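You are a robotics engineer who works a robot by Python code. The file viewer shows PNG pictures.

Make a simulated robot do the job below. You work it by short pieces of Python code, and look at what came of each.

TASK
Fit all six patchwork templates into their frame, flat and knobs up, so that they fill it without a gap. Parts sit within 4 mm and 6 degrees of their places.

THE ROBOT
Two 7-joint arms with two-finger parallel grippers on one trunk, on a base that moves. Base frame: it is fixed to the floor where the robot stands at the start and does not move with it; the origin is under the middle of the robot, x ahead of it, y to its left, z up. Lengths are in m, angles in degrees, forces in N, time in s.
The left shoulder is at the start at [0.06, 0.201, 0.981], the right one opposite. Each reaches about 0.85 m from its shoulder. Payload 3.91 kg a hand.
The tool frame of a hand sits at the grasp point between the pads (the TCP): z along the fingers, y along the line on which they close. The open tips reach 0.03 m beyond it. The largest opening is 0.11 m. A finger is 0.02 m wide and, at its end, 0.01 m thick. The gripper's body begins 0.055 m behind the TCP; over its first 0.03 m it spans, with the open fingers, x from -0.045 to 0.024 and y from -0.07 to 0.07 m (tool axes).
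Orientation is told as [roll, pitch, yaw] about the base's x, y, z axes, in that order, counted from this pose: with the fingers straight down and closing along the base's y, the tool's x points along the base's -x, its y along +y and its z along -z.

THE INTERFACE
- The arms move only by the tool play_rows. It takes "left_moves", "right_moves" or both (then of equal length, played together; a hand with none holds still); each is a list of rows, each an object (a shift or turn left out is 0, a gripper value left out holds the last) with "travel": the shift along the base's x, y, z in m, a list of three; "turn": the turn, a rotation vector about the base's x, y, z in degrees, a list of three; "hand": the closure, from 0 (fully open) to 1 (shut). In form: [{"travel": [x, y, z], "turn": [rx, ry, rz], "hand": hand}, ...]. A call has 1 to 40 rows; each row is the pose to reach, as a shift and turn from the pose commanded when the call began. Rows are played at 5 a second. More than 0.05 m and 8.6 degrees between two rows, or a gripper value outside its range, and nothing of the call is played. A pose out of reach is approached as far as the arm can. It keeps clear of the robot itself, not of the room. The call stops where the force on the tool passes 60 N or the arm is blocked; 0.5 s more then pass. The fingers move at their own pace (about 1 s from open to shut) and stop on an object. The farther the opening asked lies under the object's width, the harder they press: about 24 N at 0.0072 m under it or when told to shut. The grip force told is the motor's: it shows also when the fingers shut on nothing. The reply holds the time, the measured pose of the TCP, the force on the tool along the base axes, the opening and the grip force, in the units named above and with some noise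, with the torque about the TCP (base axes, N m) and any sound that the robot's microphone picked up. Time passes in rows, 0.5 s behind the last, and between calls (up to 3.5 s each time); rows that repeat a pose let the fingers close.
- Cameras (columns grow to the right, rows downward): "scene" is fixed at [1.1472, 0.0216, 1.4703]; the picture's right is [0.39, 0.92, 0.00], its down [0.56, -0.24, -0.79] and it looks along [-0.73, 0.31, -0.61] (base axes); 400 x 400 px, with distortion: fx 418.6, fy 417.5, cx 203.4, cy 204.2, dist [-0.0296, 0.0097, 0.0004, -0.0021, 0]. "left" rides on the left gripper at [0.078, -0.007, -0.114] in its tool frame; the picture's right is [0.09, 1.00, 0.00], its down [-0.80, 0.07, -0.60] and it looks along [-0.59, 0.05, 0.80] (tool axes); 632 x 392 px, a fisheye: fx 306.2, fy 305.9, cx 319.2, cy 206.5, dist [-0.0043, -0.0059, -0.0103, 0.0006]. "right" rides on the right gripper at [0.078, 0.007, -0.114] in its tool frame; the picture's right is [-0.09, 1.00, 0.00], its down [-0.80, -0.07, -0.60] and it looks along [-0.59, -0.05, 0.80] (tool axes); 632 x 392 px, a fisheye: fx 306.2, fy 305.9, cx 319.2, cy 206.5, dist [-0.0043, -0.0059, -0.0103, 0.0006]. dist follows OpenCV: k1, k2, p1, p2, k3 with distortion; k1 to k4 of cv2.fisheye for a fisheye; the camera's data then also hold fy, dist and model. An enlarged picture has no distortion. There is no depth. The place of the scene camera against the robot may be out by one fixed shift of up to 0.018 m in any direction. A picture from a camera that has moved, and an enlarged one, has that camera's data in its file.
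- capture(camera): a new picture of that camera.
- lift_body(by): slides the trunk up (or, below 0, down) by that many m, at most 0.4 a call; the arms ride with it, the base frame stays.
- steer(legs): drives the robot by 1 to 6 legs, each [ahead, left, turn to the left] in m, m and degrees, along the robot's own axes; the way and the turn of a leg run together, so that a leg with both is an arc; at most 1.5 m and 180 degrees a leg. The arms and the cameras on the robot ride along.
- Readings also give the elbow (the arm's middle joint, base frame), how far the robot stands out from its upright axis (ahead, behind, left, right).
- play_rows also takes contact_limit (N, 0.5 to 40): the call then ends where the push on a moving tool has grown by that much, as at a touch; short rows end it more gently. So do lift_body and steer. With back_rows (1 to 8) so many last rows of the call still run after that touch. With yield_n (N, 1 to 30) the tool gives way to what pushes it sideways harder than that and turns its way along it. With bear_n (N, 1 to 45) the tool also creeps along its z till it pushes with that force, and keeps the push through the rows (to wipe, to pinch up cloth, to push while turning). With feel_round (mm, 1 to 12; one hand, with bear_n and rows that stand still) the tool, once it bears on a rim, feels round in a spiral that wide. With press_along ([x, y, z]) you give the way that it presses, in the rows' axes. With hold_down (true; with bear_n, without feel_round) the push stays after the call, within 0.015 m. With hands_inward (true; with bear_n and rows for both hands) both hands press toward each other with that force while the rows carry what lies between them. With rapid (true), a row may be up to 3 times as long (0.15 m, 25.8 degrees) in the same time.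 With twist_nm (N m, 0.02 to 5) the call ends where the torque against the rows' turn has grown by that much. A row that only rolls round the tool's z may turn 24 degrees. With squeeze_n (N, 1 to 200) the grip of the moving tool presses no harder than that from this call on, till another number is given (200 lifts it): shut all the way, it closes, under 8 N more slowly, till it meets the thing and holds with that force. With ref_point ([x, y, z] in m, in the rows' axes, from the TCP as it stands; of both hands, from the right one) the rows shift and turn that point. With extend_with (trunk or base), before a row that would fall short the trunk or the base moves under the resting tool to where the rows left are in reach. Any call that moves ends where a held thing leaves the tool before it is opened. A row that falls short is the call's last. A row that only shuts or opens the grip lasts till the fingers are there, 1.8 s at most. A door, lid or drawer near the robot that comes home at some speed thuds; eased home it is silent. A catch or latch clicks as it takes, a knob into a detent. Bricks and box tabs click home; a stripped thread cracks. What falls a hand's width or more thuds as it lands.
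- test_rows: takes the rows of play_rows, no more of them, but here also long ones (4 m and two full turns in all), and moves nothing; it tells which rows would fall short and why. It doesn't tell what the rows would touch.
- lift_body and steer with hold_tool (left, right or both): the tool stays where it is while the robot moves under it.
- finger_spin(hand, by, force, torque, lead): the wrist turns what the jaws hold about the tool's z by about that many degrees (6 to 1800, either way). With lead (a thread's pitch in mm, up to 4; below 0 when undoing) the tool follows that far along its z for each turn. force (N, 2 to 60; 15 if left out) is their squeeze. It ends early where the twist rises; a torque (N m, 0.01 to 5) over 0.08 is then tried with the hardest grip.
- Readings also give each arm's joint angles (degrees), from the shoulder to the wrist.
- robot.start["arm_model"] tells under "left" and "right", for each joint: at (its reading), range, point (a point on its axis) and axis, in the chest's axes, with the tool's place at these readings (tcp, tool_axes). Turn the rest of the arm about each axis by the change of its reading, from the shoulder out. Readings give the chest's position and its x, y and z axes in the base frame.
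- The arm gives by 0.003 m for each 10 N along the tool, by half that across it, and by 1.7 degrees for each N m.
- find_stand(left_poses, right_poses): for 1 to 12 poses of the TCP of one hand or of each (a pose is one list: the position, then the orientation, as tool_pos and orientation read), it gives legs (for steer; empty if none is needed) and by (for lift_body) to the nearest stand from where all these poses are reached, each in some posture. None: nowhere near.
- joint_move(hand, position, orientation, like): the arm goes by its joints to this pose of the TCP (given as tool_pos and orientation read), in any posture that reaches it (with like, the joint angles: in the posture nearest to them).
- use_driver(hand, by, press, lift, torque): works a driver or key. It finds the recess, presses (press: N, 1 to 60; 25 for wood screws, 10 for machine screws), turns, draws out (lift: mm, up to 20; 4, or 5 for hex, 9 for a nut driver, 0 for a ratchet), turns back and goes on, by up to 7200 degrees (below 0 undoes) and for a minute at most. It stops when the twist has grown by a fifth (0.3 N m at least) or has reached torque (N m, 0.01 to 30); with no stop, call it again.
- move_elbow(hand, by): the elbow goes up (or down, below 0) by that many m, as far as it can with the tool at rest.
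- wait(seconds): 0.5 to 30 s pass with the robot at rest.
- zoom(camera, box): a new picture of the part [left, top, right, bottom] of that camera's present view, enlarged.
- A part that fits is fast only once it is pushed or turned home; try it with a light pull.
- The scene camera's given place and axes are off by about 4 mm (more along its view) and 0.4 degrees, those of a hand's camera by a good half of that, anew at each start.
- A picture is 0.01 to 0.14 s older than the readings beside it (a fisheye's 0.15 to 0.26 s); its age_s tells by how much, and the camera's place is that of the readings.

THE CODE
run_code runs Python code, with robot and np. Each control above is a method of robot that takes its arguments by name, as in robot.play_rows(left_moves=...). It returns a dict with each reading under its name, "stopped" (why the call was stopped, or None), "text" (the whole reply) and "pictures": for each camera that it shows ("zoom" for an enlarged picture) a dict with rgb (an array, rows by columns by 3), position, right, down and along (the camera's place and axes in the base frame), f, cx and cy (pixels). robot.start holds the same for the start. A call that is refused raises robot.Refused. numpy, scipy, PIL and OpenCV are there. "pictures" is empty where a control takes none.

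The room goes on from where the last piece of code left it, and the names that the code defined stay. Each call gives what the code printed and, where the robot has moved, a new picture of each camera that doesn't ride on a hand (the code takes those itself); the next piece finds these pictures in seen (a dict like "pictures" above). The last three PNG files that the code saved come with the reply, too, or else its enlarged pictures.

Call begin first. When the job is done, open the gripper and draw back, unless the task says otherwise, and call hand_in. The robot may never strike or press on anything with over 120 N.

Request:
begin()

```text
The code runs in /workdir/runs/start0.
clock: 0.0
left_tool_pos: [0.261, 0.3628, 1.0974]
left_orientation: [0.0, 0.1, 0.0]
left_force: [0.6, 0.6, 0.0]
left_moment: [-0.04, 0.0, -0.01]
left_opening: 0.1102
left_grasp_force: 0.2
left_joint angles: [19.0, -18.5, 5.2, 101.7, -17.8, 91.5, -15.3]
left_elbow: [-0.0415, 0.2763, 1.2912]
right_tool_pos: [0.3734, 0.0496, 1.1101]
right_orientation: [0.0, 0.1, 0.0]
right_force: [-0.2, 0.0, -0.3]
right_moment: [-0.01, -0.02, 0.0]
right_opening: 0.11
right_grasp_force: 0.0
right_joint angles: [-33.1, 30.6, 23.9, 73.2, -23.1, 95.5, 57.1]
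right_elbow: [0.204, -0.2166, 1.286]
trunk travel left (down, up): [-0.425, 0.165]
robot x, y, heading: [-0.0016, 0.0054, 0.1]
stands out: [0.426, 0.287, 0.432, 0.297]
chest position: [0.0004, 0.0007, 0.9817]
chest axes: [[1.0, 0.0, -0.001], [0.0, 1.0, -0.0008], [0.001, 0.0008, 1.0]]
at 0 s; pictures: scene
```

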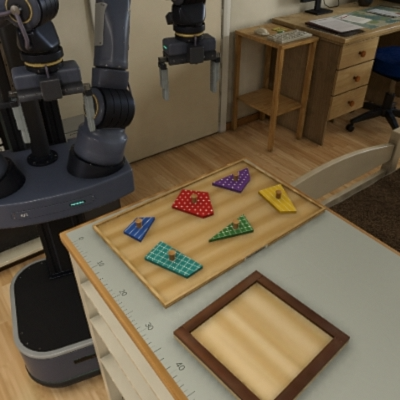

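```python
import numpy as np, cv2, json
from PIL import Image
print(robot.start.keys())
print({k:v for k,v in robot.start.items() if k not in('pictures','text')})
def save(p,name,s=1):
    im=Image.fromarray(p['rgb'])
    if s!=1: im=im.resize((int(im.width*s),int(im.height*s)),Image.LANCZOS)
    im.save(name)
r=robot.zoom(camera='scene',box=[80,140,340,320]); print(r['text'])
z1=r['pictures']['zoom']; print({k:v for k,v in z1.items() if k!='rgb'}, z1['rgb'].shape)
save(z1,'z1.png')
r=robot.capture(camera='left'); pl=r['pictures']['left']; save(pl,'l.png',1.5)
print({k:v for k,v in pl.items() if k!='rgb'})
r=robot.capture(camera='right'); pr=r['pictures']['right']; save(pr,'r.png',1.5)
```

```text
dict_keys(['stopped', 'text', 'clock', 'left_tool_pos', 'left_orientation', 'left_force', 'left_moment', 'left_opening', 'left_grasp_force', 'left_joint angles', 'left_elbow', 'right_tool_pos', 'right_orientation', 'right_force', 'right_moment', 'right_opening', 'right_grasp_force', 'right_joint angles', 'right_elbow', 'trunk travel left (down, up)', 'robot x, y, heading', 'stands out', 'chest position', 'chest axes', 'pictures', 'arm_model'])
{'stopped': None, 'clock': 0.0, 'left_tool_pos': [0.261, 0.3628, 1.0974], 'left_orientation': [0.0, 0.1, 0.0], 'left_force': [0.6, 0.6, 0.0], 'left_moment': [-0.04, 0.0, -0.01], 'left_opening': 0.1102, 'left_grasp_force': 0.2, 'left_joint angles': [19.0, -18.5, 5.2, 101.7, -17.8, 91.5, -15.3], 'left_elbow': [-0.0415, 0.2763, 1.2912], 'right_tool_pos': [0.3734, 0.0496, 1.1101], 'right_orientation': [0.0, 0.1, 0.0], 'right_force': [-0.2, 0.0, -0.3], 'right_moment': [-0.01, -0.02, 0.0], 'right_opening': 0.11, 'right_grasp_force': 0.0, 'right_joint angles': [-33.1, 30.6, 23.9, 73.2, -23.1, 95.5, 57.1], 'right_elbow': [0.204, -0.2166, 1.286],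 'trunk travel left (down, up)': [-0.425, 0.165], 'robot x, y, heading': [-0.0016, 0.0054, 0.1], 'stands out': [0.426, 0.287, 0.432, 0.297], 'chest position': [0.0004, 0.0007, 0.9817], 'chest axes': [[1.0, 0.0, -0.001], [0.0, 1.0, -0.0008], [0.001, 0.0008, 1.0]], 'arm_model': {'left': {'at': [19.02, -18.46, 5.19, 101.73, -17.8, 91.55, -15.31], 'range': [[-129.0, 129.0], [-84.0, 118.0], [-147.0, 147.0], [2.0, 152.0], [-164.0, 164.0], [-115.0, 115.0], [-172.0, 172.0]], 'point': [[0.0592, 0.1456, -0.1508], [0.059, 0.2006, 0.0004], [0.0286, 0.2237, 0.0944], [-0.0425, 0.2776, 0.3135], [0.0538, 0.3039, 0.3164], [0.2583, 0.3599, 0.3223], [0.2584, 0.36, 0.2523]], 'axis': [[-0.0009, 0.3422, 0.9397], [-0.3256, 0.8883, -0.3238], [0.3003, -0.2276, -0.9263], [-0.2432, 0.9208, -0.305], [-0.9641, -0.264, -0.0282], [-0.2641, 0.9645, 0.0005], [-0.001, -0.0008, 1.0]], 'slides': [False, False, False, False, False, False, False], 'tcp': [0.2585, 0.3601, 0.1173], 'tool_axes': [[-1.0, 0.0, -0.001], [0.0, 1.0, 0.0008], [0.001, 0.0008, -1.0]]}, 'right': {'at': [-33.14, 30.58, 23.9, 73.21, -23.1, 95.47, 57.06], 'range': [[-129.0, 129.0], [-84.0, 118.0], [-147.0, 147.0], [2.0, 152.0], [-164.0, 164.0], [-115.0, 115.0], [-172.0, 172.0]], 'point': [[0.0592, -0.1469, -0.151], [0.059, -0.2022, 0.0001], [0.1021, -0.2057, 0.0918], [0.2027, -0.2139, 0.3058], [0.2568, -0.1305, 0.3155], [0.3718, 0.0466, 0.336], [0.3718, 0.0467, 0.266]], 'axis': [[0.0009, 0.3436, -0.9391], [-0.547, 0.7864, 0.2872], [0.4251, -0.0346, 0.9045], [-0.7923, 0.469, 0.3904], [0.5418, 0.8349, 0.0967], [-0.8388, 0.5444, -0.0002], [0.0009, 0.0011, -1.0]], 'slides': [False, False, False, False, False, False, False], 'tcp': [0.372, 0.0468, 0.131], 'tool_axes': [[-1.0, 0.0008, -0.0009], [0.0008, 1.0, 0.0011], [0.0009, 0.0011, -1.0]]}}}
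1.53 times; it has an f, cx and cy of its own
{'position': array([1.1472, 0.0216, 1.4703]), 'right': array([0.3895, 0.921 , 0.    ]), 'down': array([ 0.5621, -0.2377, -0.7922]), 'along': array([-0.7296,  0.3086, -0.6103]), 'f': 640.9, 'cx': 189.2, 'cy': 160.0, 'age_s': 0.099} (400, 400, 3)
{'position': array([0.1835, 0.3554, 1.2121]), 'right': array([-8.860e-02,  9.961e-01, -4.000e-04]), 'down': array([0.8024, 0.0716, 0.5926]), 'along': array([ 0.5902,  0.0521, -0.8055]), 'f': 306.2, 'cx': 319.2, 'cy': 206.5, 'fy': 305.9, 'dist': array([-0.0043, -0.0059, -0.0103,  0.0006]), 'model': 'fisheye', 'age_s': 0.205}
at 0 s; pictures: z1.png, l.png, r.png
```

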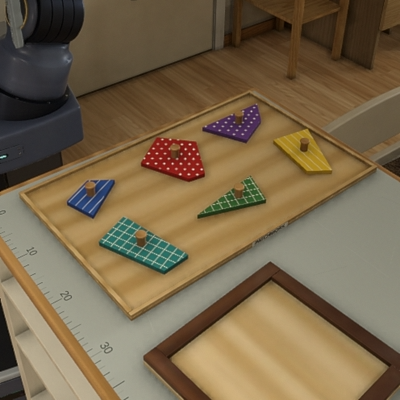

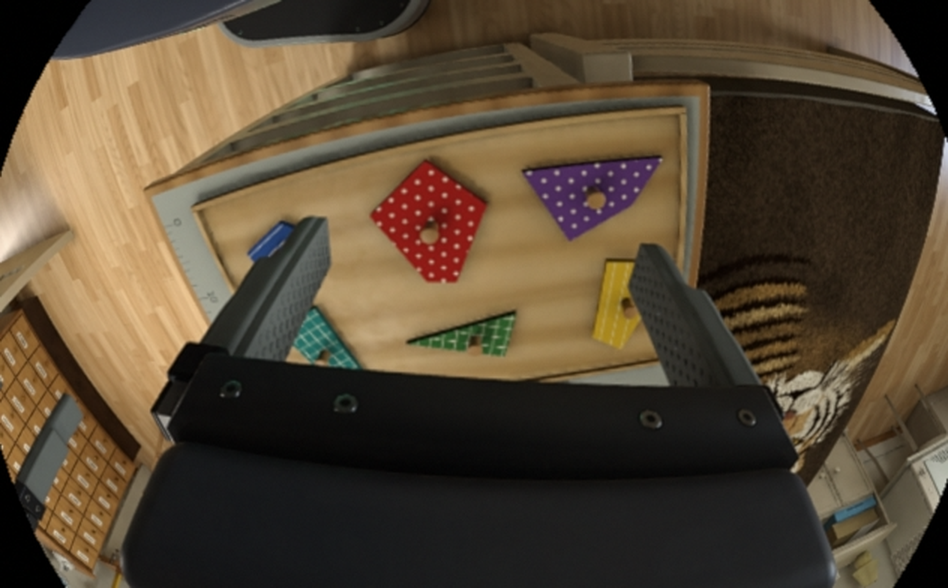

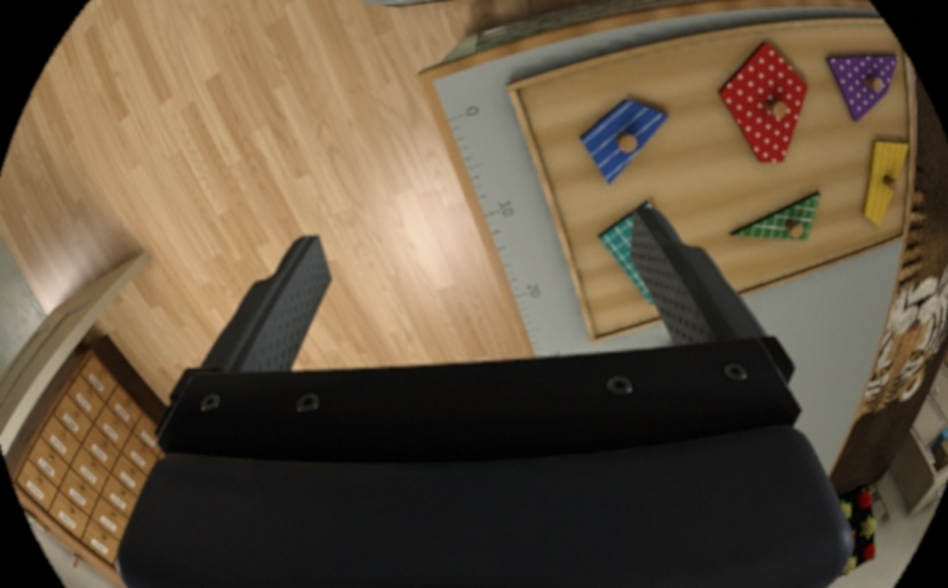

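```python
from scipy.spatial.transform import Rotation as Rot
from scipy.optimize import least_squares
sc0=robot.start['pictures']['scene']
print({k:v for k,v in sc0.items() if k!='rgb'})
def camR(p): 
    R=np.array([p['right'],p['down'],p['along']],float)
    u,s,vt=np.linalg.svd(R); return u@vt
def Kof(p): return np.array([[p['f'],0,p['cx']],[0,p.get('fy',p['f']),p['cy']],[0,0,1.]])
def proj(p,X):
    X=np.atleast_2d(np.asarray(X,float))
    C=(X-np.asarray(p['position']))@camR(p).T
    x=C[:,0]/C[:,2]; y=C[:,1]/C[:,2]
    m=p.get('model')
    if m=='fisheye':
        rr=np.hypot(C[:,0],C[:,1])+1e-12; th=np.arctan2(rr,C[:,2]); k=p['dist']
        td=th*(1+k[0]*th**2+k[1]*th**4+k[2]*th**6+k[3]*th**8)
        x=C[:,0]/rr*td; y=C[:,1]/rr*td
    elif p.get('dist') is not None:
        k1,k2,p1,p2,k3=p['dist']; r2=x*x+y*y; d=1+k1*r2+k2*r2**2+k3*r2**3
        x,y=x*d+2*p1*x*y+p2*(r2+2*x*x), y*d+p1*(r2+2*y*y)+2*p2*x*y
    return np.stack([p['f']*x+p['cx'],p.get('fy',p['f'])*y+p['cy']],1)
def rays(p,uv):
    uv=np.atleast_2d(np.asarray(uv,float))
    m=p.get('model')
    if m=='fisheye':
        x=(uv[:,0]-p['cx'])/p['f']; y=(uv[:,1]-p['cy'])/p['fy']; td=np.hypot(x,y)+1e-12; th=td.copy(); k=p['dist']
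        for _ in range(12): th=td/(1+k[0]*th**2+k[1]*th**4+k[2]*th**6+k[3]*th**8)
        d=np.stack([x/td*np.sin(th),y/td*np.sin(th),np.cos(th)],1)
    elif p.get('dist') is not None:
        n=cv2.undistortPoints(uv.reshape(-1,1,2),Kof(p),np.array(p['dist'],float)).reshape(-1,2)
        d=np.c_[n,np.ones(len(n))]
    else:
        d=np.c_[(uv[:,0]-p['cx'])/p['f'],(uv[:,1]-p['cy'])/p.get('fy',p['f']),np.ones(len(uv))]
    d=d/np.linalg.norm(d,axis=1,keepdims=True)
    return d@camR(p)
def onz(p,uv,z):
    d=rays(p,uv); o=np.asarray(p['position']); t=(z-o[2])/d[:,2]
    return o+d*t[:,None]
def tri(obs):
    A=np.zeros((3,3)); b=np.zeros(3)
    for p,uv in obs:
        d=rays(p,uv)[0]; M=np.eye(3)-np.outer(d,d); A+=M; b+=M@np.asarray(p['position'])
    X=np.linalg.solve(A,b)
    return X,[np.round(proj(p,X)[0]-np.asarray(uv),1) for p,uv in obs]
def s15(u,v): return ((u+.5)/1.5-.5,(v+.5)/1.5-.5)
np.set_printoptions(precision=4,suppress=True,linewidth=160)
print('red knob',tri([(pl,s15(429,236)),(pr,s15(780,110)),(z1,(175,147))]))
print('purple knob',tri([(pl,s15(596,200)),(pr,s15(876,84)),(z1,(239,113))]))
print('green tip',tri([(pl,s15(407,343)),(pr,s15(731,235)),(z1,(196,216))]))
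print('tray corner',tri([(pl,s15(192,207)),(pr,s15(508,86)),(z1,(20,194))]))
print('red corner',tri([(pl,s15(427,160)),(pr,s15(766,42))]))
```

```text
{'position': array([1.1472, 0.0216, 1.4703]), 'right': array([0.3895, 0.921 , 0.    ]), 'down': array([ 0.5621, -0.2377, -0.7922]), 'along': array([-0.7296,  0.3086, -0.6103]), 'f': 418.6, 'cx': 203.4, 'cy': 204.2, 'fy': 417.5, 'dist': array([-0.0296,  0.0097,  0.0004, -0.0021,  0.    ]), 'model': 'radial', 'age_s': 0.099}
red knob (array([0.3684, 0.3265, 0.8526]), [array([-0.9, -1.4]), array([0.8, 1.1]), array([0.3, 0.1])])
purple knob (array([0.3195, 0.4662, 0.8518]), [array([-1.2, -1.8]), array([1.4, 1.2]), array([0.1, 0.6])])
green tip (array([0.5119, 0.3031, 0.8316]), [array([-1.3, -1.1]), array([0.4, 0.7]), array([ 1.3, -0.2])])
tray corner (array([0.3582, 0.0738, 0.8287]), [array([-0.6, -0.9]), array([0.6, 0.9]), array([0.3, 0.1])])
red corner (array([0.3063, 0.3204, 0.828 ]), [array([-0.4, -1.4]), array([0.5, 1.3])])
at 0 s; pictures: none, as the robot has not moved
```

```python
print(onz(sc0,[(255,271),(349,338),(174,332)],0.83))
def ortho(p,x0,x1,y0,y1,z,res=0.0005):
    # picture: up = +x, left = +y
    xs=np.arange(x1,x0,-res); ys=np.arange(y1,y0,-res)
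    X,Y=np.meshgrid(xs,ys,indexing='ij')
    uv=proj(p,np.c_[X.ravel(),Y.ravel(),np.full(X.size,z)])
    return cv2.remap(p['rgb'],uv[:,0].reshape(X.shape).astype('f4'),uv[:,1].reshape(X.shape).astype('f4'),cv2.INTER_CUBIC)
o=ortho(sc0,0.2,1.0,-0.05,0.75,0.83,0.001); Image.fromarray(o).save('o.png')
r=robot.zoom(camera='scene',box=[160,210,350,400]); z2=r['pictures']['zoom']; save(z2,'z2.png',2)
```

```text
[[0.6335 0.3554 0.83  ]
 [0.843  0.432  0.83  ]
 [0.7086 0.1499 0.83  ]]
at 0 s; pictures: o.png, z2.png
```

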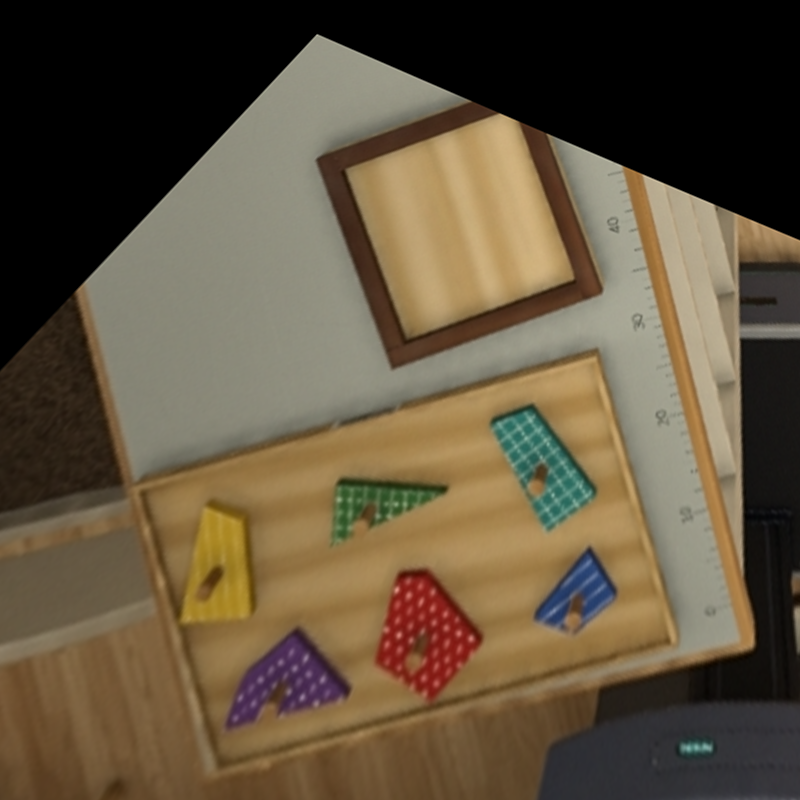

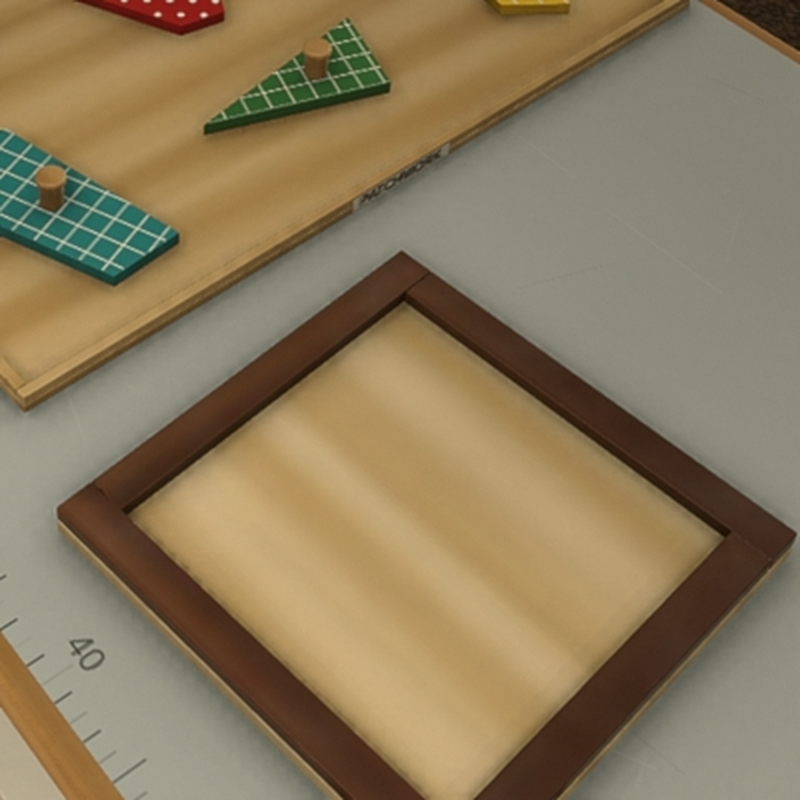

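```python
R0=np.diag([-1.,1,-1])
def Rof(o): return Rot.from_euler('xyz',o,degrees=True).as_matrix()@R0
def oof(R): return Rot.from_matrix(R@R0).as_euler('xyz',degrees=True)
S={'r':robot.start}
def upd(r):
    if 'left_tool_pos' in r: S['r']=r
    return r
def pose(h='left'):
    r=S['r']; return np.array(r[h+'_tool_pos']),Rof(r[h+'_orientation'])
def brief(r=None,h='left'):
    r=r or S['r']
    print('t',r['clock'],'pos',r[h+'_tool_pos'],'ori',r[h+'_orientation'],'F',r[h+'_force'],'M',r[h+'_moment'],'open',r[h+'_opening'],'gf',r[h+'_grasp_force'],'q',r[h+'_joint angles'],'stop',r['stopped'])
def mkrows(dp,rv,step=0.03,astep=6.,hand=None,hold=1,ease=True):
    dp=np.asarray(dp,float); rv=np.asarray(rv,float)
    n=max(1,int(np.ceil(max(np.linalg.norm(dp)/step,np.linalg.norm(rv)/astep))))
    ts=[(i+1)/n for i in range(n)]
    if ease and n>=3: ts=[0.4/n]+[ (0.4+i*(n-0.8)/n)/n for i in range(1,n+1)]+[1.]
    ts+= [1.]*hold
    rows=[{'travel':[float(v) for v in dp*t],'turn':[float(v) for v in rv*t]} for t in ts]
    if hand is not None:
        for w in rows: w['hand']=hand
    return rows
def goto(pos,ori,h='left',step=0.035,astep=7.,hand=None,test=False,**kw):
    p,R=pose(h); rv=Rot.from_matrix(Rof(ori)@R.T).as_rotvec(degrees=True)
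    rows=mkrows(np.asarray(pos)-p,rv,step,astep,hand)
    if test: return robot.test_rows(**{h+'_moves':rows})
    return upd(robot.play_rows(**{h+'_moves':rows},**kw))
r=goto([0.30,0.33,1.04],[0,10,14]); print(r['text']); print(r['pictures'].keys())
r=robot.capture(camera='left'); print(r.keys()); print(r['text']); save(r['pictures']['left'],'l.png',1.5)
```

```text
clock: 2.1
left_tool_pos: [0.2994, 0.3285, 1.0404]
left_orientation: [0.2, 10.1, 13.9]
left_force: [0.0, -0.1, -0.1]
left_moment: [-0.04, 0.04, 0.02]
left_opening: 0.1102
left_grasp_force: 0.2
left_joint angles: [19.7, -5.9, 11.2, 103.9, -17.7, 89.4, 8.2]
left_elbow: [0.025, 0.3072, 1.3003]
right_tool_pos: [0.3735, 0.0498, 1.1099]
right_orientation: [-0.1, 0.1, 0.0]
right_force: [0.4, 0.4, 0.1]
right_moment: [-0.01, -0.02, 0.0]
right_opening: 0.11
right_grasp_force: 0.1
right_joint angles: [-33.2, 30.6, 23.9, 73.2, -23.1, 95.5, 57.1]
right_elbow: [0.204, -0.2166, 1.286]
left joints allow a turn about the tool's z of: [180.0, -160.0]
trunk travel left (down, up): [-0.425, 0.165]
robot x, y, heading: [-0.0016, 0.0054, 0.1]
stands out: [0.426, 0.287, 0.401, 0.297]
chest position: [0.0006, 0.0007, 0.9817]
chest axes: [[1.0, 0.0, -0.0012], [0.0, 1.0, -0.0008], [0.0012, 0.0008, 1.0]]
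dict_keys([])
dict_keys(['stopped', 'text', 'taken', 'pictures'])
taken
at 2 s; pictures: scene, l.png
```

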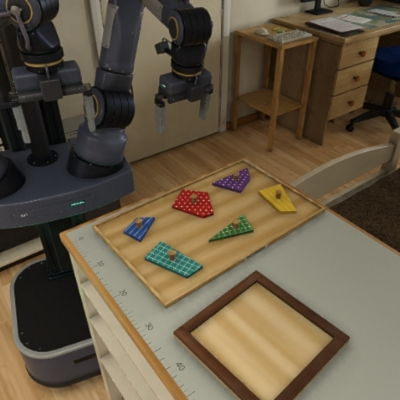

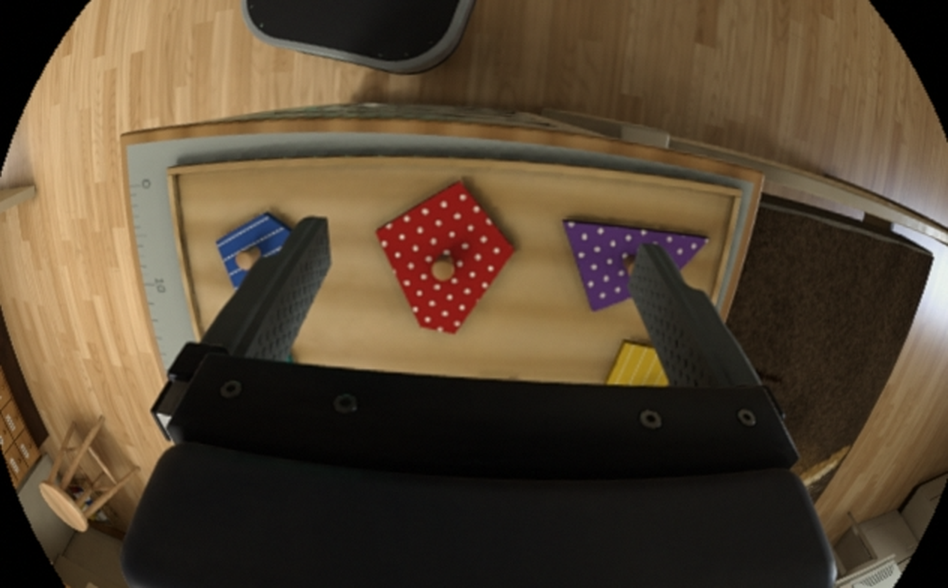

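```python
def zoomat(X,rad,cam='left',p=None):
    if p is None: p=robot.capture(camera=cam)['pictures'][cam]
    X=np.asarray(X,float)
    a=np.linspace(0,2*np.pi,16); uv=proj(p,X+np.c_[rad*np.cos(a),rad*np.sin(a),0*a])
    H,W=p['rgb'].shape[:2]
    b=[int(max(0,uv[:,0].min())),int(max(0,uv[:,1].min())),int(min(W,uv[:,0].max()+1)),int(min(H,uv[:,1].max()+1))]
    z=robot.zoom(camera=cam,box=b)['pictures']['zoom']
    z['tool']=pose(cam) if cam!='scene' else None
    return z,p
approx={'purple':(0.32,0.466),'yellow':(0.435,0.53),'green':(0.50,0.37),'red':(0.368,0.327),'blue':(0.40,0.17),'teal':(0.535,0.21)}
V={}
for n in ['red','purple','yellow','green']:
    x,y=approx[n]
    r=goto([x+0.035,y+0.008,0.95],[0,0,14]); upd(robot.wait(seconds=0.5)); brief()
    z,p=zoomat([x,y,0.83],0.085); V[n]=[(z,p)]
    print({k:v for k,v in z.items() if k not in('rgb','tool')},z['rgb'].shape)
def montage(ims,name,cols=2,s=1):
    h=max(i.shape[0] for i in ims); w=max(i.shape[1] for i in ims); rows=(len(ims)+cols-1)//cols
    M=np.zeros((h*rows,w*cols,3),np.uint8)
    for k,i in enumerate(ims): M[(k//cols)*h:(k//cols)*h+i.shape[0],(k%cols)*w:(k%cols)*w+i.shape[1]]=i
    if s!=1: M=cv2.resize(M,None,fx=s,fy=s,interpolation=cv2.INTER_AREA if s<1 else cv2.INTER_CUBIC)
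    Image.fromarray(M).save(name)
montage([V[n][0][0]['rgb'] for n in V],'m.png')
```

```text
t 4.5 pos [0.4029, 0.3353, 0.9487] ori [-0.2, -0.1, 14.3] F [0.5, -0.1, 0.0] M [-0.03, 0.0, 0.01] open 0.1102 gf 0.1 q [19.6, 10.4, 10.0, 102.8, -23.7, 65.1, 14.1] stop None
{'position': array([0.3295, 0.31  , 1.0633]), 'right': array([-0.3303,  0.9439, -0.0024]), 'down': array([0.7587, 0.267 , 0.5942]), 'along': array([ 0.5615,  0.1944, -0.8043]), 'f': 693.8, 'cx': 300.2, 'cy': 661.7, 'age_s': 0.218} (632, 632, 3)
t 6.9 pos [0.3565, 0.474, 0.9516] ori [-0.1, -0.4, 13.9] F [0.4, -0.3, -0.7] M [0.02, 0.01, 0.02] open 0.1102 gf 0.0 q [34.1, 8.2, 0.7, 95.8, -18.4, 65.4, -13.6] stop None
{'position': array([0.2799, 0.4482, 1.0658]), 'right': array([-0.3222,  0.9466, -0.    ]), 'down': array([0.7577, 0.2579, 0.5995]), 'along': array([ 0.5675,  0.1931, -0.8003]), 'f': 704.5, 'cx': 301.7, 'cy': 668.6, 'age_s': 0.19} (632, 632, 3)
t 8.9 pos [0.4678, 0.5385, 0.9506] ori [0.1, 0.3, 13.7] F [0.2, 0.4, -0.5] M [-0.03, 0.04, 0.0] open 0.1102 gf 0.0 q [32.5, 29.9, 0.7, 62.3, -17.8, 77.6, -15.8] stop None
{'position': array([0.3936, 0.513 , 1.0654]), 'right': array([-0.3225,  0.9466, -0.0001]), 'down': array([0.7636, 0.2603, 0.5909]), 'along': array([ 0.5594,  0.1905, -0.8068]), 'f': 704.8, 'cx': 305.0, 'cy': 663.8, 'age_s': 0.195} (632, 632, 3)
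t 11.2 pos [0.5357, 0.3767, 0.9496] ori [-0.1, 0.0, 14.2] F [0.2, -0.4, -0.2] M [0.0, -0.01, 0.01] open 0.1102 gf 0.1 q [14.8, 32.1, 3.9, 69.4, -22.4, 75.3, 7.8] stop None
{'position': array([0.4617, 0.3525, 1.0633]), 'right': array([-0.3322,  0.9432, -0.0028]), 'down': array([0.7571, 0.2683, 0.5957]), 'along': array([ 0.5626,  0.1958, -0.8032]), 'f': 697.2, 'cx': 298.5, 'cy': 664.5, 'age_s': 0.2} (632, 632, 3)
at 11 s; pictures: scene, m.png
```

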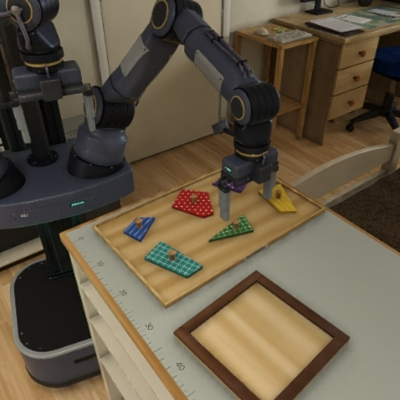

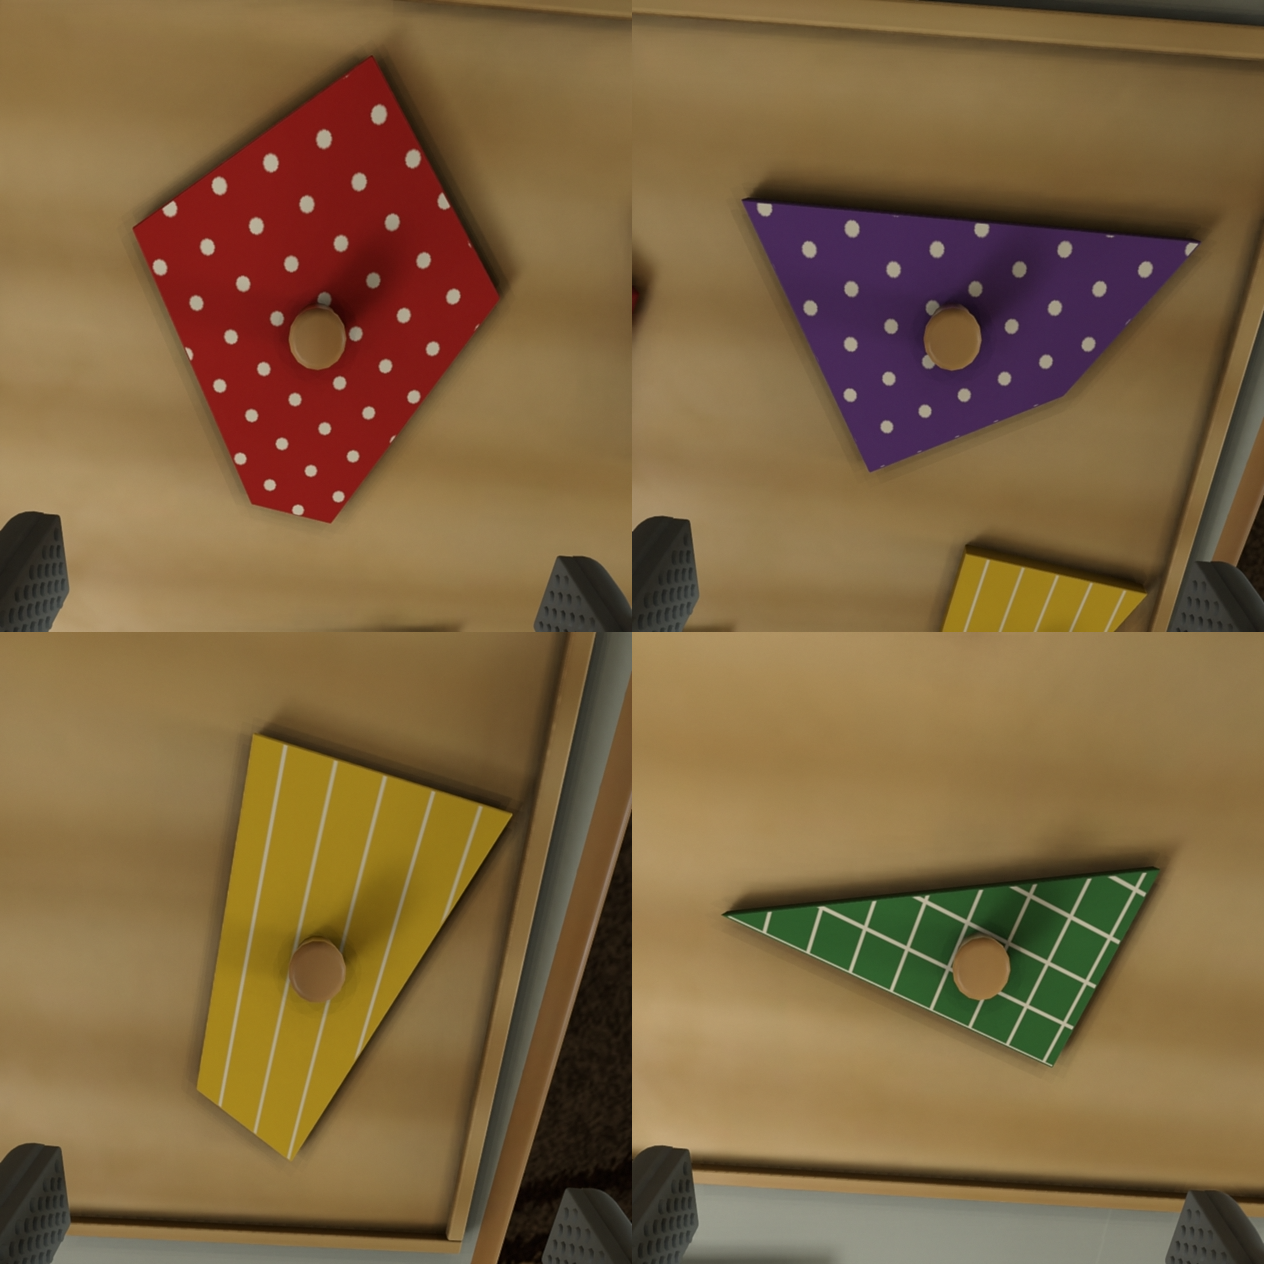

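```python
r=goto([0.27,-0.22,1.11],[0,0,0],h='right'); brief(h='right')
for n in ['teal','blue']:
    x,y=approx[n]
    r=goto([x+0.035,y+0.008,0.95],[0,0,14]); upd(robot.wait(seconds=0.5)); brief()
    z,p=zoomat([x,y,0.83],0.085); V[n]=[(z,p)]
montage([V[n][0][0]['rgb'] for n in ['teal','blue']],'m.png')
for i in range(4):
    r=upd(robot.wait(seconds=0.5)); brief(); p=robot.capture(camera='left')['pictures']['left']; print(p['position'],p['along'],p['right'])
```

```text
t 14.5 pos [0.27, -0.2206, 1.1103] ori [-0.1, 0.1, 0.0] F [0.2, 0.5, 0.9] M [0.0, -0.02, 0.01] open 0.11 gf 0.1 q [-11.9, -14.3, 9.9, 105.0, -16.3, 96.4, 20.6] stop None
t 17.3 pos [0.5716, 0.2192, 0.9504] ori [0.1, -0.1, 13.9] F [-0.2, 0.1, 0.4] M [0.01, -0.01, 0.05] open 0.1102 gf 0.1 q [-2.3, 39.2, 4.9, 68.0, -23.8, 76.3, 26.4] stop None
t 19.7 pos [0.4326, 0.1778, 0.9461] ori [0.1, -0.1, 13.9] F [-0.3, -1.2, -0.4] M [-0.02, -0.07, -0.03] open 0.1102 gf 0.1 q [-6.2, 20.1, 7.6, 101.9, -24.5, 65.2, 39.1] stop None
t 20.2 pos [0.4327, 0.1778, 0.9461] ori [0.1, -0.1, 13.9] F [-0.6, 0.4, 0.1] M [-0.01, 0.02, 0.0] open 0.1102 gf 0.1 q [-6.2, 20.1, 7.6, 101.9, -24.5, 65.2, 39.1] stop None
[0.359  0.1517 1.0617] [ 0.5628  0.1937 -0.8036] [-0.3234  0.9463  0.0015]
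t 20.7 pos [0.4327, 0.1778, 0.9461] ori [0.1, -0.1, 13.9] F [-0.4, -0.4, 0.0] M [0.04, -0.02, 0.01] open 0.1102 gf 0.1 q [-6.2, 20.1, 7.6, 101.9, -24.5, 65.2, 39.1] stop None
[0.359  0.1517 1.0617] [ 0.5628  0.1937 -0.8035] [-0.3234  0.9463  0.0015]
t 21.2 pos [0.4327, 0.1778, 0.9461] ori [0.1, -0.1, 13.9] F [0.2, -0.4, -0.1] M [-0.04, -0.01, 0.02] open 0.1102 gf 0.0 q [-6.2, 20.1, 7.6, 101.9, -24.5, 65.2, 39.1] stop None
[0.359  0.1517 1.0617] [ 0.5628  0.1937 -0.8035] [-0.3234  0.9463  0.0015]
t 21.8 pos [0.4327, 0.1778, 0.9461] ori [0.1, -0.1, 13.9] F [0.4, 0.5, 0.0] M [0.0, 0.02, -0.02] open 0.1102 gf 0.0 q [-6.2, 20.1, 7.6, 101.9, -24.5, 65.2, 39.1] stop None
[0.359  0.1517 1.0617] [ 0.5628  0.1937 -0.8035] [-0.3234  0.9463  0.0015]
at 22 s; pictures: scene, m.png
```

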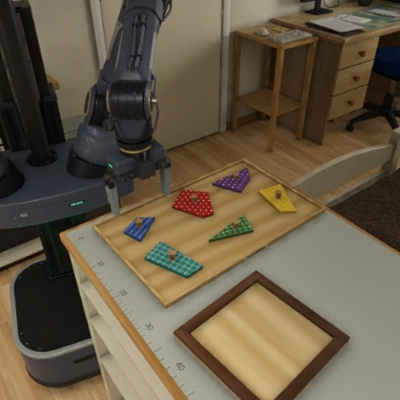

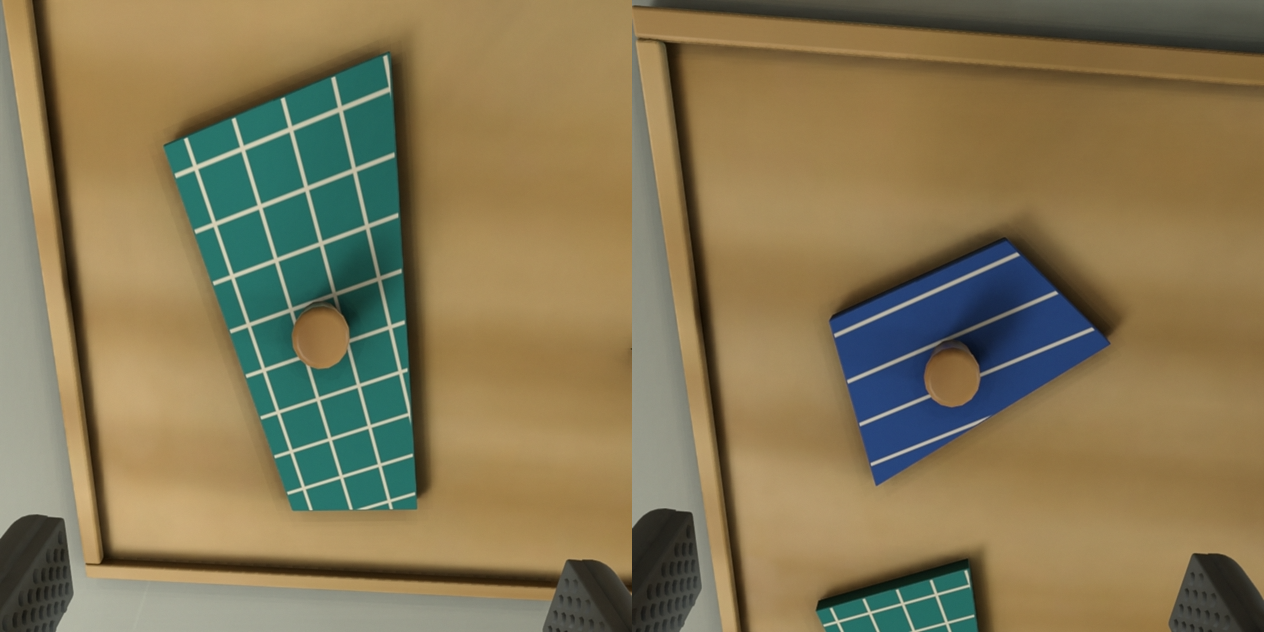

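```python
def settle(pos,ori,h='left',tol=0.0006,atol=0.25,n=3,**kw):
    for i in range(n):
        p,R=pose(h); e=np.asarray(pos)-p; a=Rot.from_matrix(Rof(ori)@R.T).as_rotvec(degrees=True)
        if np.linalg.norm(e)<tol and np.linalg.norm(a)<atol: break
        r=goto(pos,ori,h,**kw)
        if r['stopped']: print('STOP',r['stopped']); break
    return S['r']
CAL=[]
x,y=0.366,0.327
for yaw,pitch,roll,zz,fw,sd in [(14,0,0,0.90,0.02,0),(14,0,0,1.02,0.04,0),(-30,0,0,0.93,0.03,0),(-75,0,0,0.93,0.03,0),(-75,0,0,0.99,0.0,0.02),(60,0,0,0.93,0.03,0),(105,0,0,0.93,0.03,0),(105,0,0,0.99,0.0,-0.02),(14,0,0,0.93,0.07,0.03),(14,-15,0,0.93,-0.01,0),(14,15,0,0.93,0.06,0)]:
    c,s=np.cos(np.radians(yaw)),np.sin(np.radians(yaw))
    r=goto([x+fw*c-sd*s,y+fw*s+sd*c,zz],[roll,pitch,yaw]); upd(robot.wait(seconds=0.5)); brief()
    if r['stopped']: print(r['text']); break
    z,p=zoomat([x,y,0.83],0.075); CAL.append(z)
montage([z['rgb'] for z in CAL],'m.png',4,0.5)
```

```text
t 24.2 pos [0.3844, 0.3327, 0.9023] ori [-0.1, 0.1, 14.3] F [0.5, -0.5, 0.5] M [-0.06, -0.02, 0.01] open 0.1102 gf 0.1 q [12.6, 12.1, -1.4, 110.2, -23.5, 55.1, 13.5] stop None
t 26.3 pos [0.4046, 0.3364, 1.0209] ori [-0.1, 0.1, 13.8] F [-0.1, -0.4, -0.6] M [0.03, 0.0, 0.03] open 0.1102 gf 0.0 q [8.4, 6.9, 1.5, 94.0, -20.5, 77.5, 11.1] stop None
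t 29.3 pos [0.3932, 0.3119, 0.9292] ori [0.1, 0.0, -29.8] F [0.1, 0.6, 0.4] M [0.04, 0.0, 0.04] open 0.1102 gf 0.0 q [11.7, 10.6, 3.5, 108.2, -23.9, 60.4, -26.3] stop None
t 31.9 pos [0.3726, 0.2983, 0.9295] ori [-0.2, 0.1, -75.1] F [-0.1, -0.2, 0.1] M [-0.03, -0.02, -0.01] open 0.1102 gf 0.0 q [13.9, 7.8, 7.9, 112.4, -24.6, 60.2, -68.7] stop None
t 34.0 pos [0.3858, 0.3324, 0.9907] ori [0.2, 0.0, -75.0] F [-0.4, -0.9, 0.7] M [0.02, -0.02, -0.02] open 0.1102 gf 0.1 q [15.3, 4.9, 7.2, 101.9, -21.6, 71.3, -76.5] stop None
t 39.6 pos [0.3812, 0.3521, 0.9297] ori [0.1, -0.1, 60.1] F [-0.8, 0.5, 0.4] M [-0.04, 0.01, 0.0] open 0.1102 gf 0.1 q [10.5, 9.0, -5.4, 107.2, -21.5, 60.0, 54.5] stop None
t 42.1 pos [0.3585, 0.3553, 0.9316] ori [-0.1, 0.1, 104.7] F [-1.1, 0.3, -0.1] M [-0.02, 0.01, 0.0] open 0.1102 gf 0.0 q [8.1, 5.4, -9.7, 110.9, -21.1, 59.1, 97.2] stop None
t 43.5 pos [0.3867, 0.3319, 0.9882] ori [0.1, -0.1, 105.2] F [-0.1, 0.8, -0.1] M [-0.06, 0.02, -0.02] open 0.1102 gf 0.0 q [3.1, 5.2, -6.0, 101.8, -20.5, 71.1, 102.6] stop None
t 47.7 pos [0.425, 0.3733, 0.932] ori [-0.1, 0.2, 14.1] F [-0.2, -0.5, -0.1] M [-0.03, 0.0, -0.03] open 0.1102 gf 0.0 q [18.6, 16.0, 2.6, 96.5, -22.4, 63.7, 7.3] stop None
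t 49.8 pos [0.3556, 0.3252, 0.9269] ori [0.0, -15.0, 13.9] F [0.3, 0.5, -0.2] M [-0.01, 0.0, -0.01] open 0.1102 gf 0.0 q [16.1, -2.7, 3.6, 124.3, -29.2, 41.7, 18.1] stop None
t 52.2 pos [0.426, 0.3419, 0.9307] ori [0.1, 14.9, 14.0] F [-0.1, 0.0, -0.4] M [0.02, -0.03, 0.02] open 0.1102 gf 0.1 q [15.0, 23.8, 3.5, 88.2, -20.4, 80.1, 10.6] stop None
at 52 s; pictures: scene, m.png
```

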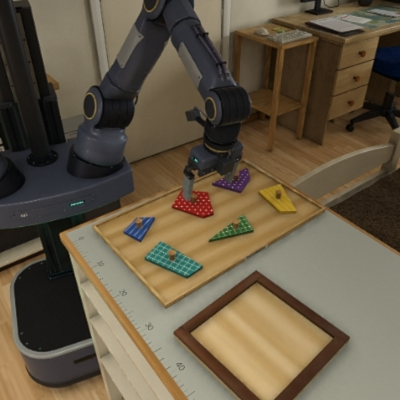

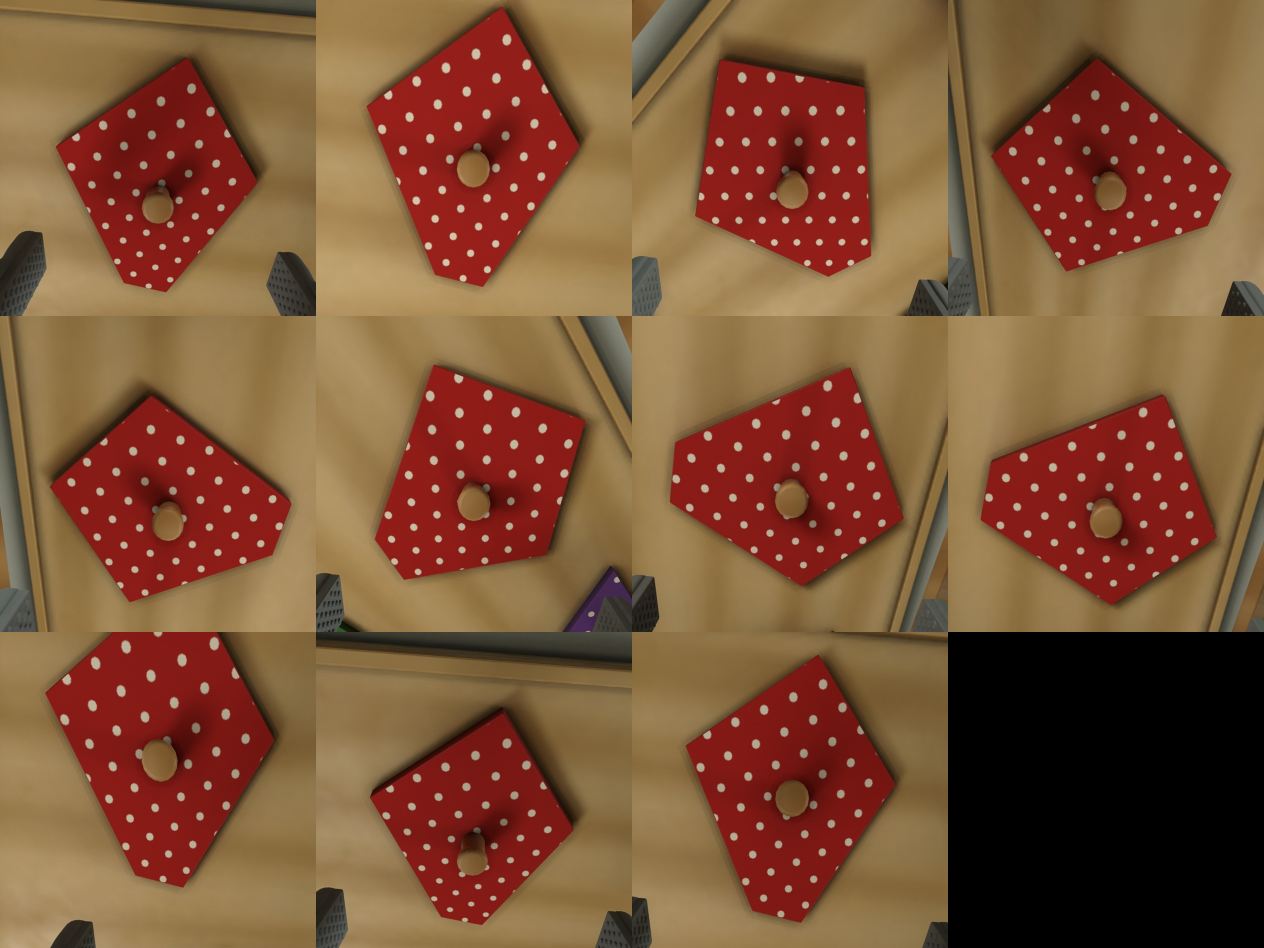

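```python
from scipy import ndimage as ndi
def reddots(z):
    im=z['rgb'].astype(float)
    red=(im[...,0]>2.2*im[...,1])&(im[...,0]>50)
    lab,n=ndi.label(red); k=np.argmax(np.bincount(lab.ravel())[1:])+1; red=lab==k
    holes=ndi.binary_fill_holes(red)&~red
    lab,n=ndi.label(holes); out=[]
    for i in range(1,n+1):
        m=lab==i; a=m.sum()
        if a<50 or a>600: continue
        md=ndi.binary_dilation(m,iterations=2); g=im[...,1]; w=np.clip((g-30)/(np.percentile(g[m],80)-30),0,1)*md
        yy,xx=np.nonzero(md); out.append([(xx*w[yy,xx]).sum()/w.sum(),(yy*w[yy,xx]).sum()/w.sum()])
    return np.array(out)
views=[V['red'][0][0]]+CAL
D=[reddots(z) for z in views]
ref=onz(views[0],D[0],0.83)[:,:2]
obs=[]
for i,(z,d) in enumerate(zip(views,D)):
    P=onz(z,d,0.83)[:,:2]; off=np.zeros(2)
    for it in range(4):
        dd=np.linalg.norm((P-off)[:,None]-ref[None],axis=2); j=dd.argmin(1); ok=dd.min(1)<(0.006 if it<2 else 0.002)
        off=np.median(P[ok]-ref[j[ok]],0)
    print(i,len(d),ok.sum(),off*1000)
    obs.append((d[ok],j[ok]))
def corr(p,c):
    q=dict(p); R=camR(p); q['position']=np.asarray(p['position'])+R.T@c[:3]
    R2=Rot.from_rotvec(c[3:6]).as_matrix()@R
    q['right'],q['down'],q['along']=R2; return q
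def res(x):
    c=x[:6]; zt=x[6]; pts=np.c_[x[7:].reshape(-1,2),np.full(len(ref),zt)]
    return np.concatenate([ (onz(corr(z,c),d,zt)[:,:2]-pts[j,:2]).ravel()*1000 for z,(d,j) in zip(views,obs)])
sol=least_squares(res,np.r_[np.zeros(6),0.83,ref.ravel()],x_scale=0.001)
print(sol.x[:3]*1000,np.degrees(sol.x[3:6]),sol.x[6],np.sqrt(np.mean(sol.fun**2)))
k=0
for (d,j) in obs:
    e=sol.fun[k:k+2*len(j)].reshape(-1,2); k+=2*len(j); print(e.mean(0),e.std(0))
```

```text
0 39 39 [0. 0.]
1 39 38 [0.6069 0.1501]
2 40 39 [-1.21   -0.7698]
3 37 37 [ 2.2419 -2.3957]
4 37 37 [ 1.3345 -5.646 ]
5 37 37 [ 1.3803 -4.9028]
6 38 37 [-2.3607  0.7375]
7 38 37 [-4.7729 -1.0286]
8 38 37 [-5.2568 -0.9054]
9 35 35 [-0.8607 -1.1345]
10 38 36 [2.7869 1.3122]
11 38 38 [-1.6674 -1.3742]
[-2.0669 -2.3526 -2.4876] [ 0.4714  0.0267 -0.0223] 0.8370050189246772 0.3328839285966736
[0.114  0.1536] [0.1015 0.0939]
[-0.429  -0.0728] [0.0541 0.0484]
[-0.2811 -0.2879] [0.0342 0.0526]
[ 0.3226 -0.0606] [0.0949 0.055 ]
[-0.0437 -0.437 ] [0.0596 0.0913]
[0.5045 0.2964] [0.1598 0.063 ]
[0.2003 0.1429] [0.0489 0.0243]
[0.1653 0.0398] [0.0473 0.0544]
[-0.0037  0.4409] [0.1024 0.0608]
[-0.3389  0.037 ] [0.0193 0.0321]
[-0.2918  0.5913] [0.1369 0.0445]
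[ 0.074 -0.795] [0.1343 0.1154]
at 52 s; pictures: none, as the robot has not moved
```

```python
CC=sol.x[:6].copy(); ZT=sol.x[6]
C0={'red':[(133,229),(373,56),(500,298),(331,523),(252,503)],
'purple':[(110,201),(567,243),(431,396),(238,472)],
'yellow':[(253,103),(512,183),(292,528),(197,456)],
'green':[(91,283),(527,238),(421,434)],
'teal':[(165,146),(388,54),(417,509),(293,510)],
'blue':[(198,321),(375,240),(477,343),(245,485)]}
def area(P): return 0.5*np.sum(P[:,0]*np.roll(P[:,1],-1)-P[:,1]*np.roll(P[:,0],-1))
def centroid(P):
    Q=np.roll(P,-1,0); cr=P[:,0]*Q[:,1]-P[:,1]*Q[:,0]; return ((P+Q)*cr[:,None]).sum(0)/(3*cr.sum())
def samp(im,uv):
    return np.stack([ndi.map_coordinates(im[...,k],[uv[:,1],uv[:,0]],order=1,mode='constant',cval=np.nan) for k in range(3)],1)
def edgepts(p,a,b,z,w=0.0015,n=40,thr=12,t0=0.06):
    # first strong colour step going from inside (left of a->b) to outside
    im=p['rgb'].astype(float); d=(b-a)/np.linalg.norm(b-a); nr=np.array([d[1],-d[0]])
    s=np.arange(-w,w+1e-9,0.00005); out=[]
    for t in np.linspace(t0,1-t0,n):
        q=a+(b-a)*t+s[:,None]*nr
        c=samp(im,proj(p,np.c_[q,np.full(len(s),z)]))
        if np.isnan(c).any(): continue
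        g=np.linalg.norm(ndi.gaussian_filter1d(c,2,axis=0,order=1,mode='nearest'),axis=1)*10
        pk=[i for i in range(2,len(g)-2) if g[i]>=g[i-1] and g[i]>g[i+1] and g[i]>max(thr,0.25*g.max())]
        if pk: out.append(q[pk[0]])
    return np.array(out).reshape(-1,2)
def fitline(P,tol=0.00015):
    best=None
    for i in range(len(P)):
        for j in range(i+3,len(P)):
            d=P[j]-P[i]; d/=np.linalg.norm(d); m=np.abs((P-P[i])@np.array([d[1],-d[0]]))<tol
            if best is None or m.sum()>best.sum(): best=m
    Q=P[best]; c=Q.mean(0); d=np.linalg.svd(Q-c)[2][0]
    return c,d,best.sum()
def isect(l1,l2):
    t=np.linalg.solve(np.c_[l1[1],-l2[1]],l2[0]-l1[0]); return l1[0]+t[0]*l1[1]
def fitpoly(p,P,z,w=0.0012):
    L=[fitline(edgepts(p,P[i],P[(i+1)%len(P)],z,w)) for i in range(len(P))]
    return np.array([isect(L[i-1],L[i]) for i in range(len(P))]),[l[2] for l in L]
def describe(P):
    E=np.roll(P,-1,0)-P; ln=np.linalg.norm(E,axis=1); an=np.degrees(np.arctan2(E[:,1],E[:,0]))
    return np.round(ln*1000,1),np.round(180-(an-np.roll(an,1))%360,1)
POLY={}
for n in C0:
    p=corr(V[n][0][0],CC); P=onz(p,C0[n],ZT)[:,:2]
    if area(P)<0: P=P[::-1]
    P2,cnt=fitpoly(p,P,ZT); POLY[n]=P2
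    print(n,cnt,'shift',np.round(np.linalg.norm(P2-P,axis=1)*1000,1),'len/ang',*describe(P2),'area',round(area(P2)*1e6),'c',centroid(P2))
print(np.sqrt(sum(area(P) for P in POLY.values())))
```

```text
red [np.int64(33), np.int64(36), np.int64(33), np.int64(36), np.int64(33)] shift [0.4 0.3 0.1 0.4 0.2] len/ang [28.8 86.4 67.6 74.3 86.8] [124.9 108.7 109.3  97.4  99.7] area 7713 c [0.3676 0.3257]
purple [np.int64(34), np.int64(37), np.int64(36), np.int64(38)] shift [0.3 0.1 0.6 0.3] len/ang [ 67.5  53.9 127.6  82.5] [ 89.8 151.   55.2  63.9] area 5609 c [0.3195 0.4649]
yellow [np.int64(32), np.int64(36), np.int64(35), np.int64(37)] shift [0.5 0.8 0.5 0.4] len/ang [ 40.9 118.9  71.1  95.3] [116.3  80.5  72.9  90.3] area 5786 c [0.4328 0.5275]
green [np.int64(31), np.int64(28), np.int64(38)] shift [0.3 0.4 1.5] len/ang [ 59.7 122.9 107.5] [89.9 61.  29.1] area 3211 c [0.4958 0.3777]
teal [np.int64(25), np.int64(32), np.int64(39), np.int64(33)] shift [0.4 0.1 0.7 0.6] len/ang [ 43.5 121.6  61.  107.2] [107.   82.2  80.7  90.2] area 5893 c [0.535  0.2093]
blue [np.int64(32), np.int64(31), np.int64(40), np.int64(33)] shift [0.6 0.6 0.4 0.5] len/ang [86.2 42.8 55.1 52.9] [ 70.6  70.3 119.7  99.4] area 3173 c [0.4072 0.1717]
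0.17716053924842382
at 52 s; pictures: none, as the robot has not moved
```

```python
r=goto([0.36,0.30,1.05],[0,0,14]); brief()
r=goto([0.36,-0.25,1.15],[0,-25,0],h='right'); brief(h='right')
pr2=robot.capture(camera='right')['pictures']['right']; Image.fromarray(pr2['rgb'][::-1,::-1]).resize((1264,784),Image.LANCZOS).save('r.png')
r=goto([0.33,-0.25,1.15],[0,10,0],h='right'); brief(h='right')
pr3=robot.capture(camera='right')['pictures']['right']; Image.fromarray(pr3['rgb'][::-1,::-1]).resize((1264,784),Image.LANCZOS).save('r2.png')
o=ortho(pr2,-0.2,1.6,-1.2,0.6,0.0,0.002); o2=ortho(pr3,-0.2,1.6,-1.2,0.6,0.0,0.002); montage([o,o2],'o.png',2,0.75)
print(r['text'])
```

```text
t 54.1 pos [0.3574, 0.2994, 1.0501] ori [-0.1, 0.2, 14.1] F [-1.4, -0.3, -0.2] M [0.0, -0.01, -0.02] open 0.1102 gf 0.0 q [8.1, -2.0, 8.3, 100.6, -20.0, 81.9, 17.1] stop None
t 55.7 pos [0.3611, -0.2519, 1.1502] ori [0.2, -25.1, 0.0] F [0.0, 0.3, -0.4] M [0.01, -0.01, 0.01] open 0.11 gf 0.1 q [-10.6, -14.7, 6.1, 100.0, -23.9, 75.6, 14.4] stop None
t 57.8 pos [0.3293, -0.2492, 1.1502] ori [-0.1, 10.2, 0.1] F [-0.1, -0.1, 0.5] M [-0.01, -0.01, 0.01] open 0.11 gf 0.1 q [-9.1, 0.7, 6.0, 84.2, -17.5, 109.8, 13.0] stop None
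clock: 57.8
left_tool_pos: [0.3579, 0.2999, 1.0503]
left_orientation: [-0.1, 0.2, 14.1]
left_force: [-0.5, 0.5, 0.1]
left_moment: [-0.01, -0.03, -0.01]
left_opening: 0.1102
left_grasp_force: 0.1
left_joint angles: [8.2, -1.9, 8.2, 100.5, -19.9, 82.0, 17.0]
left_elbow: [0.0488, 0.317, 1.2985]
right_tool_pos: [0.3293, -0.2492, 1.1502]
right_orientation: [-0.1, 10.2, 0.1]
right_force: [-0.1, -0.1, 0.5]
right_moment: [-0.01, -0.01, 0.01]
right_opening: 0.11
right_grasp_force: 0.1
right_joint angles: [-9.1, 0.7, 6.0, 84.2, -17.5, 109.8, 13.0]
right_elbow: [0.0626, -0.3197, 1.2976]
right joints allow a turn about the tool's z of: [150.0, -180.0]
trunk travel left (down, up): [-0.425, 0.165]
robot x, y, heading: [-0.0016, 0.0054, 0.1]
stands out: [0.416, 0.287, 0.377, 0.386]
chest position: [0.0008, 0.0016, 0.9811]
chest axes: [[1.0, 0.0, -0.001], [0.0, 1.0, -0.0001], [0.001, 0.0001, 1.0]]
at 58 s; pictures: scene, r.png, r2.png, o.png
```

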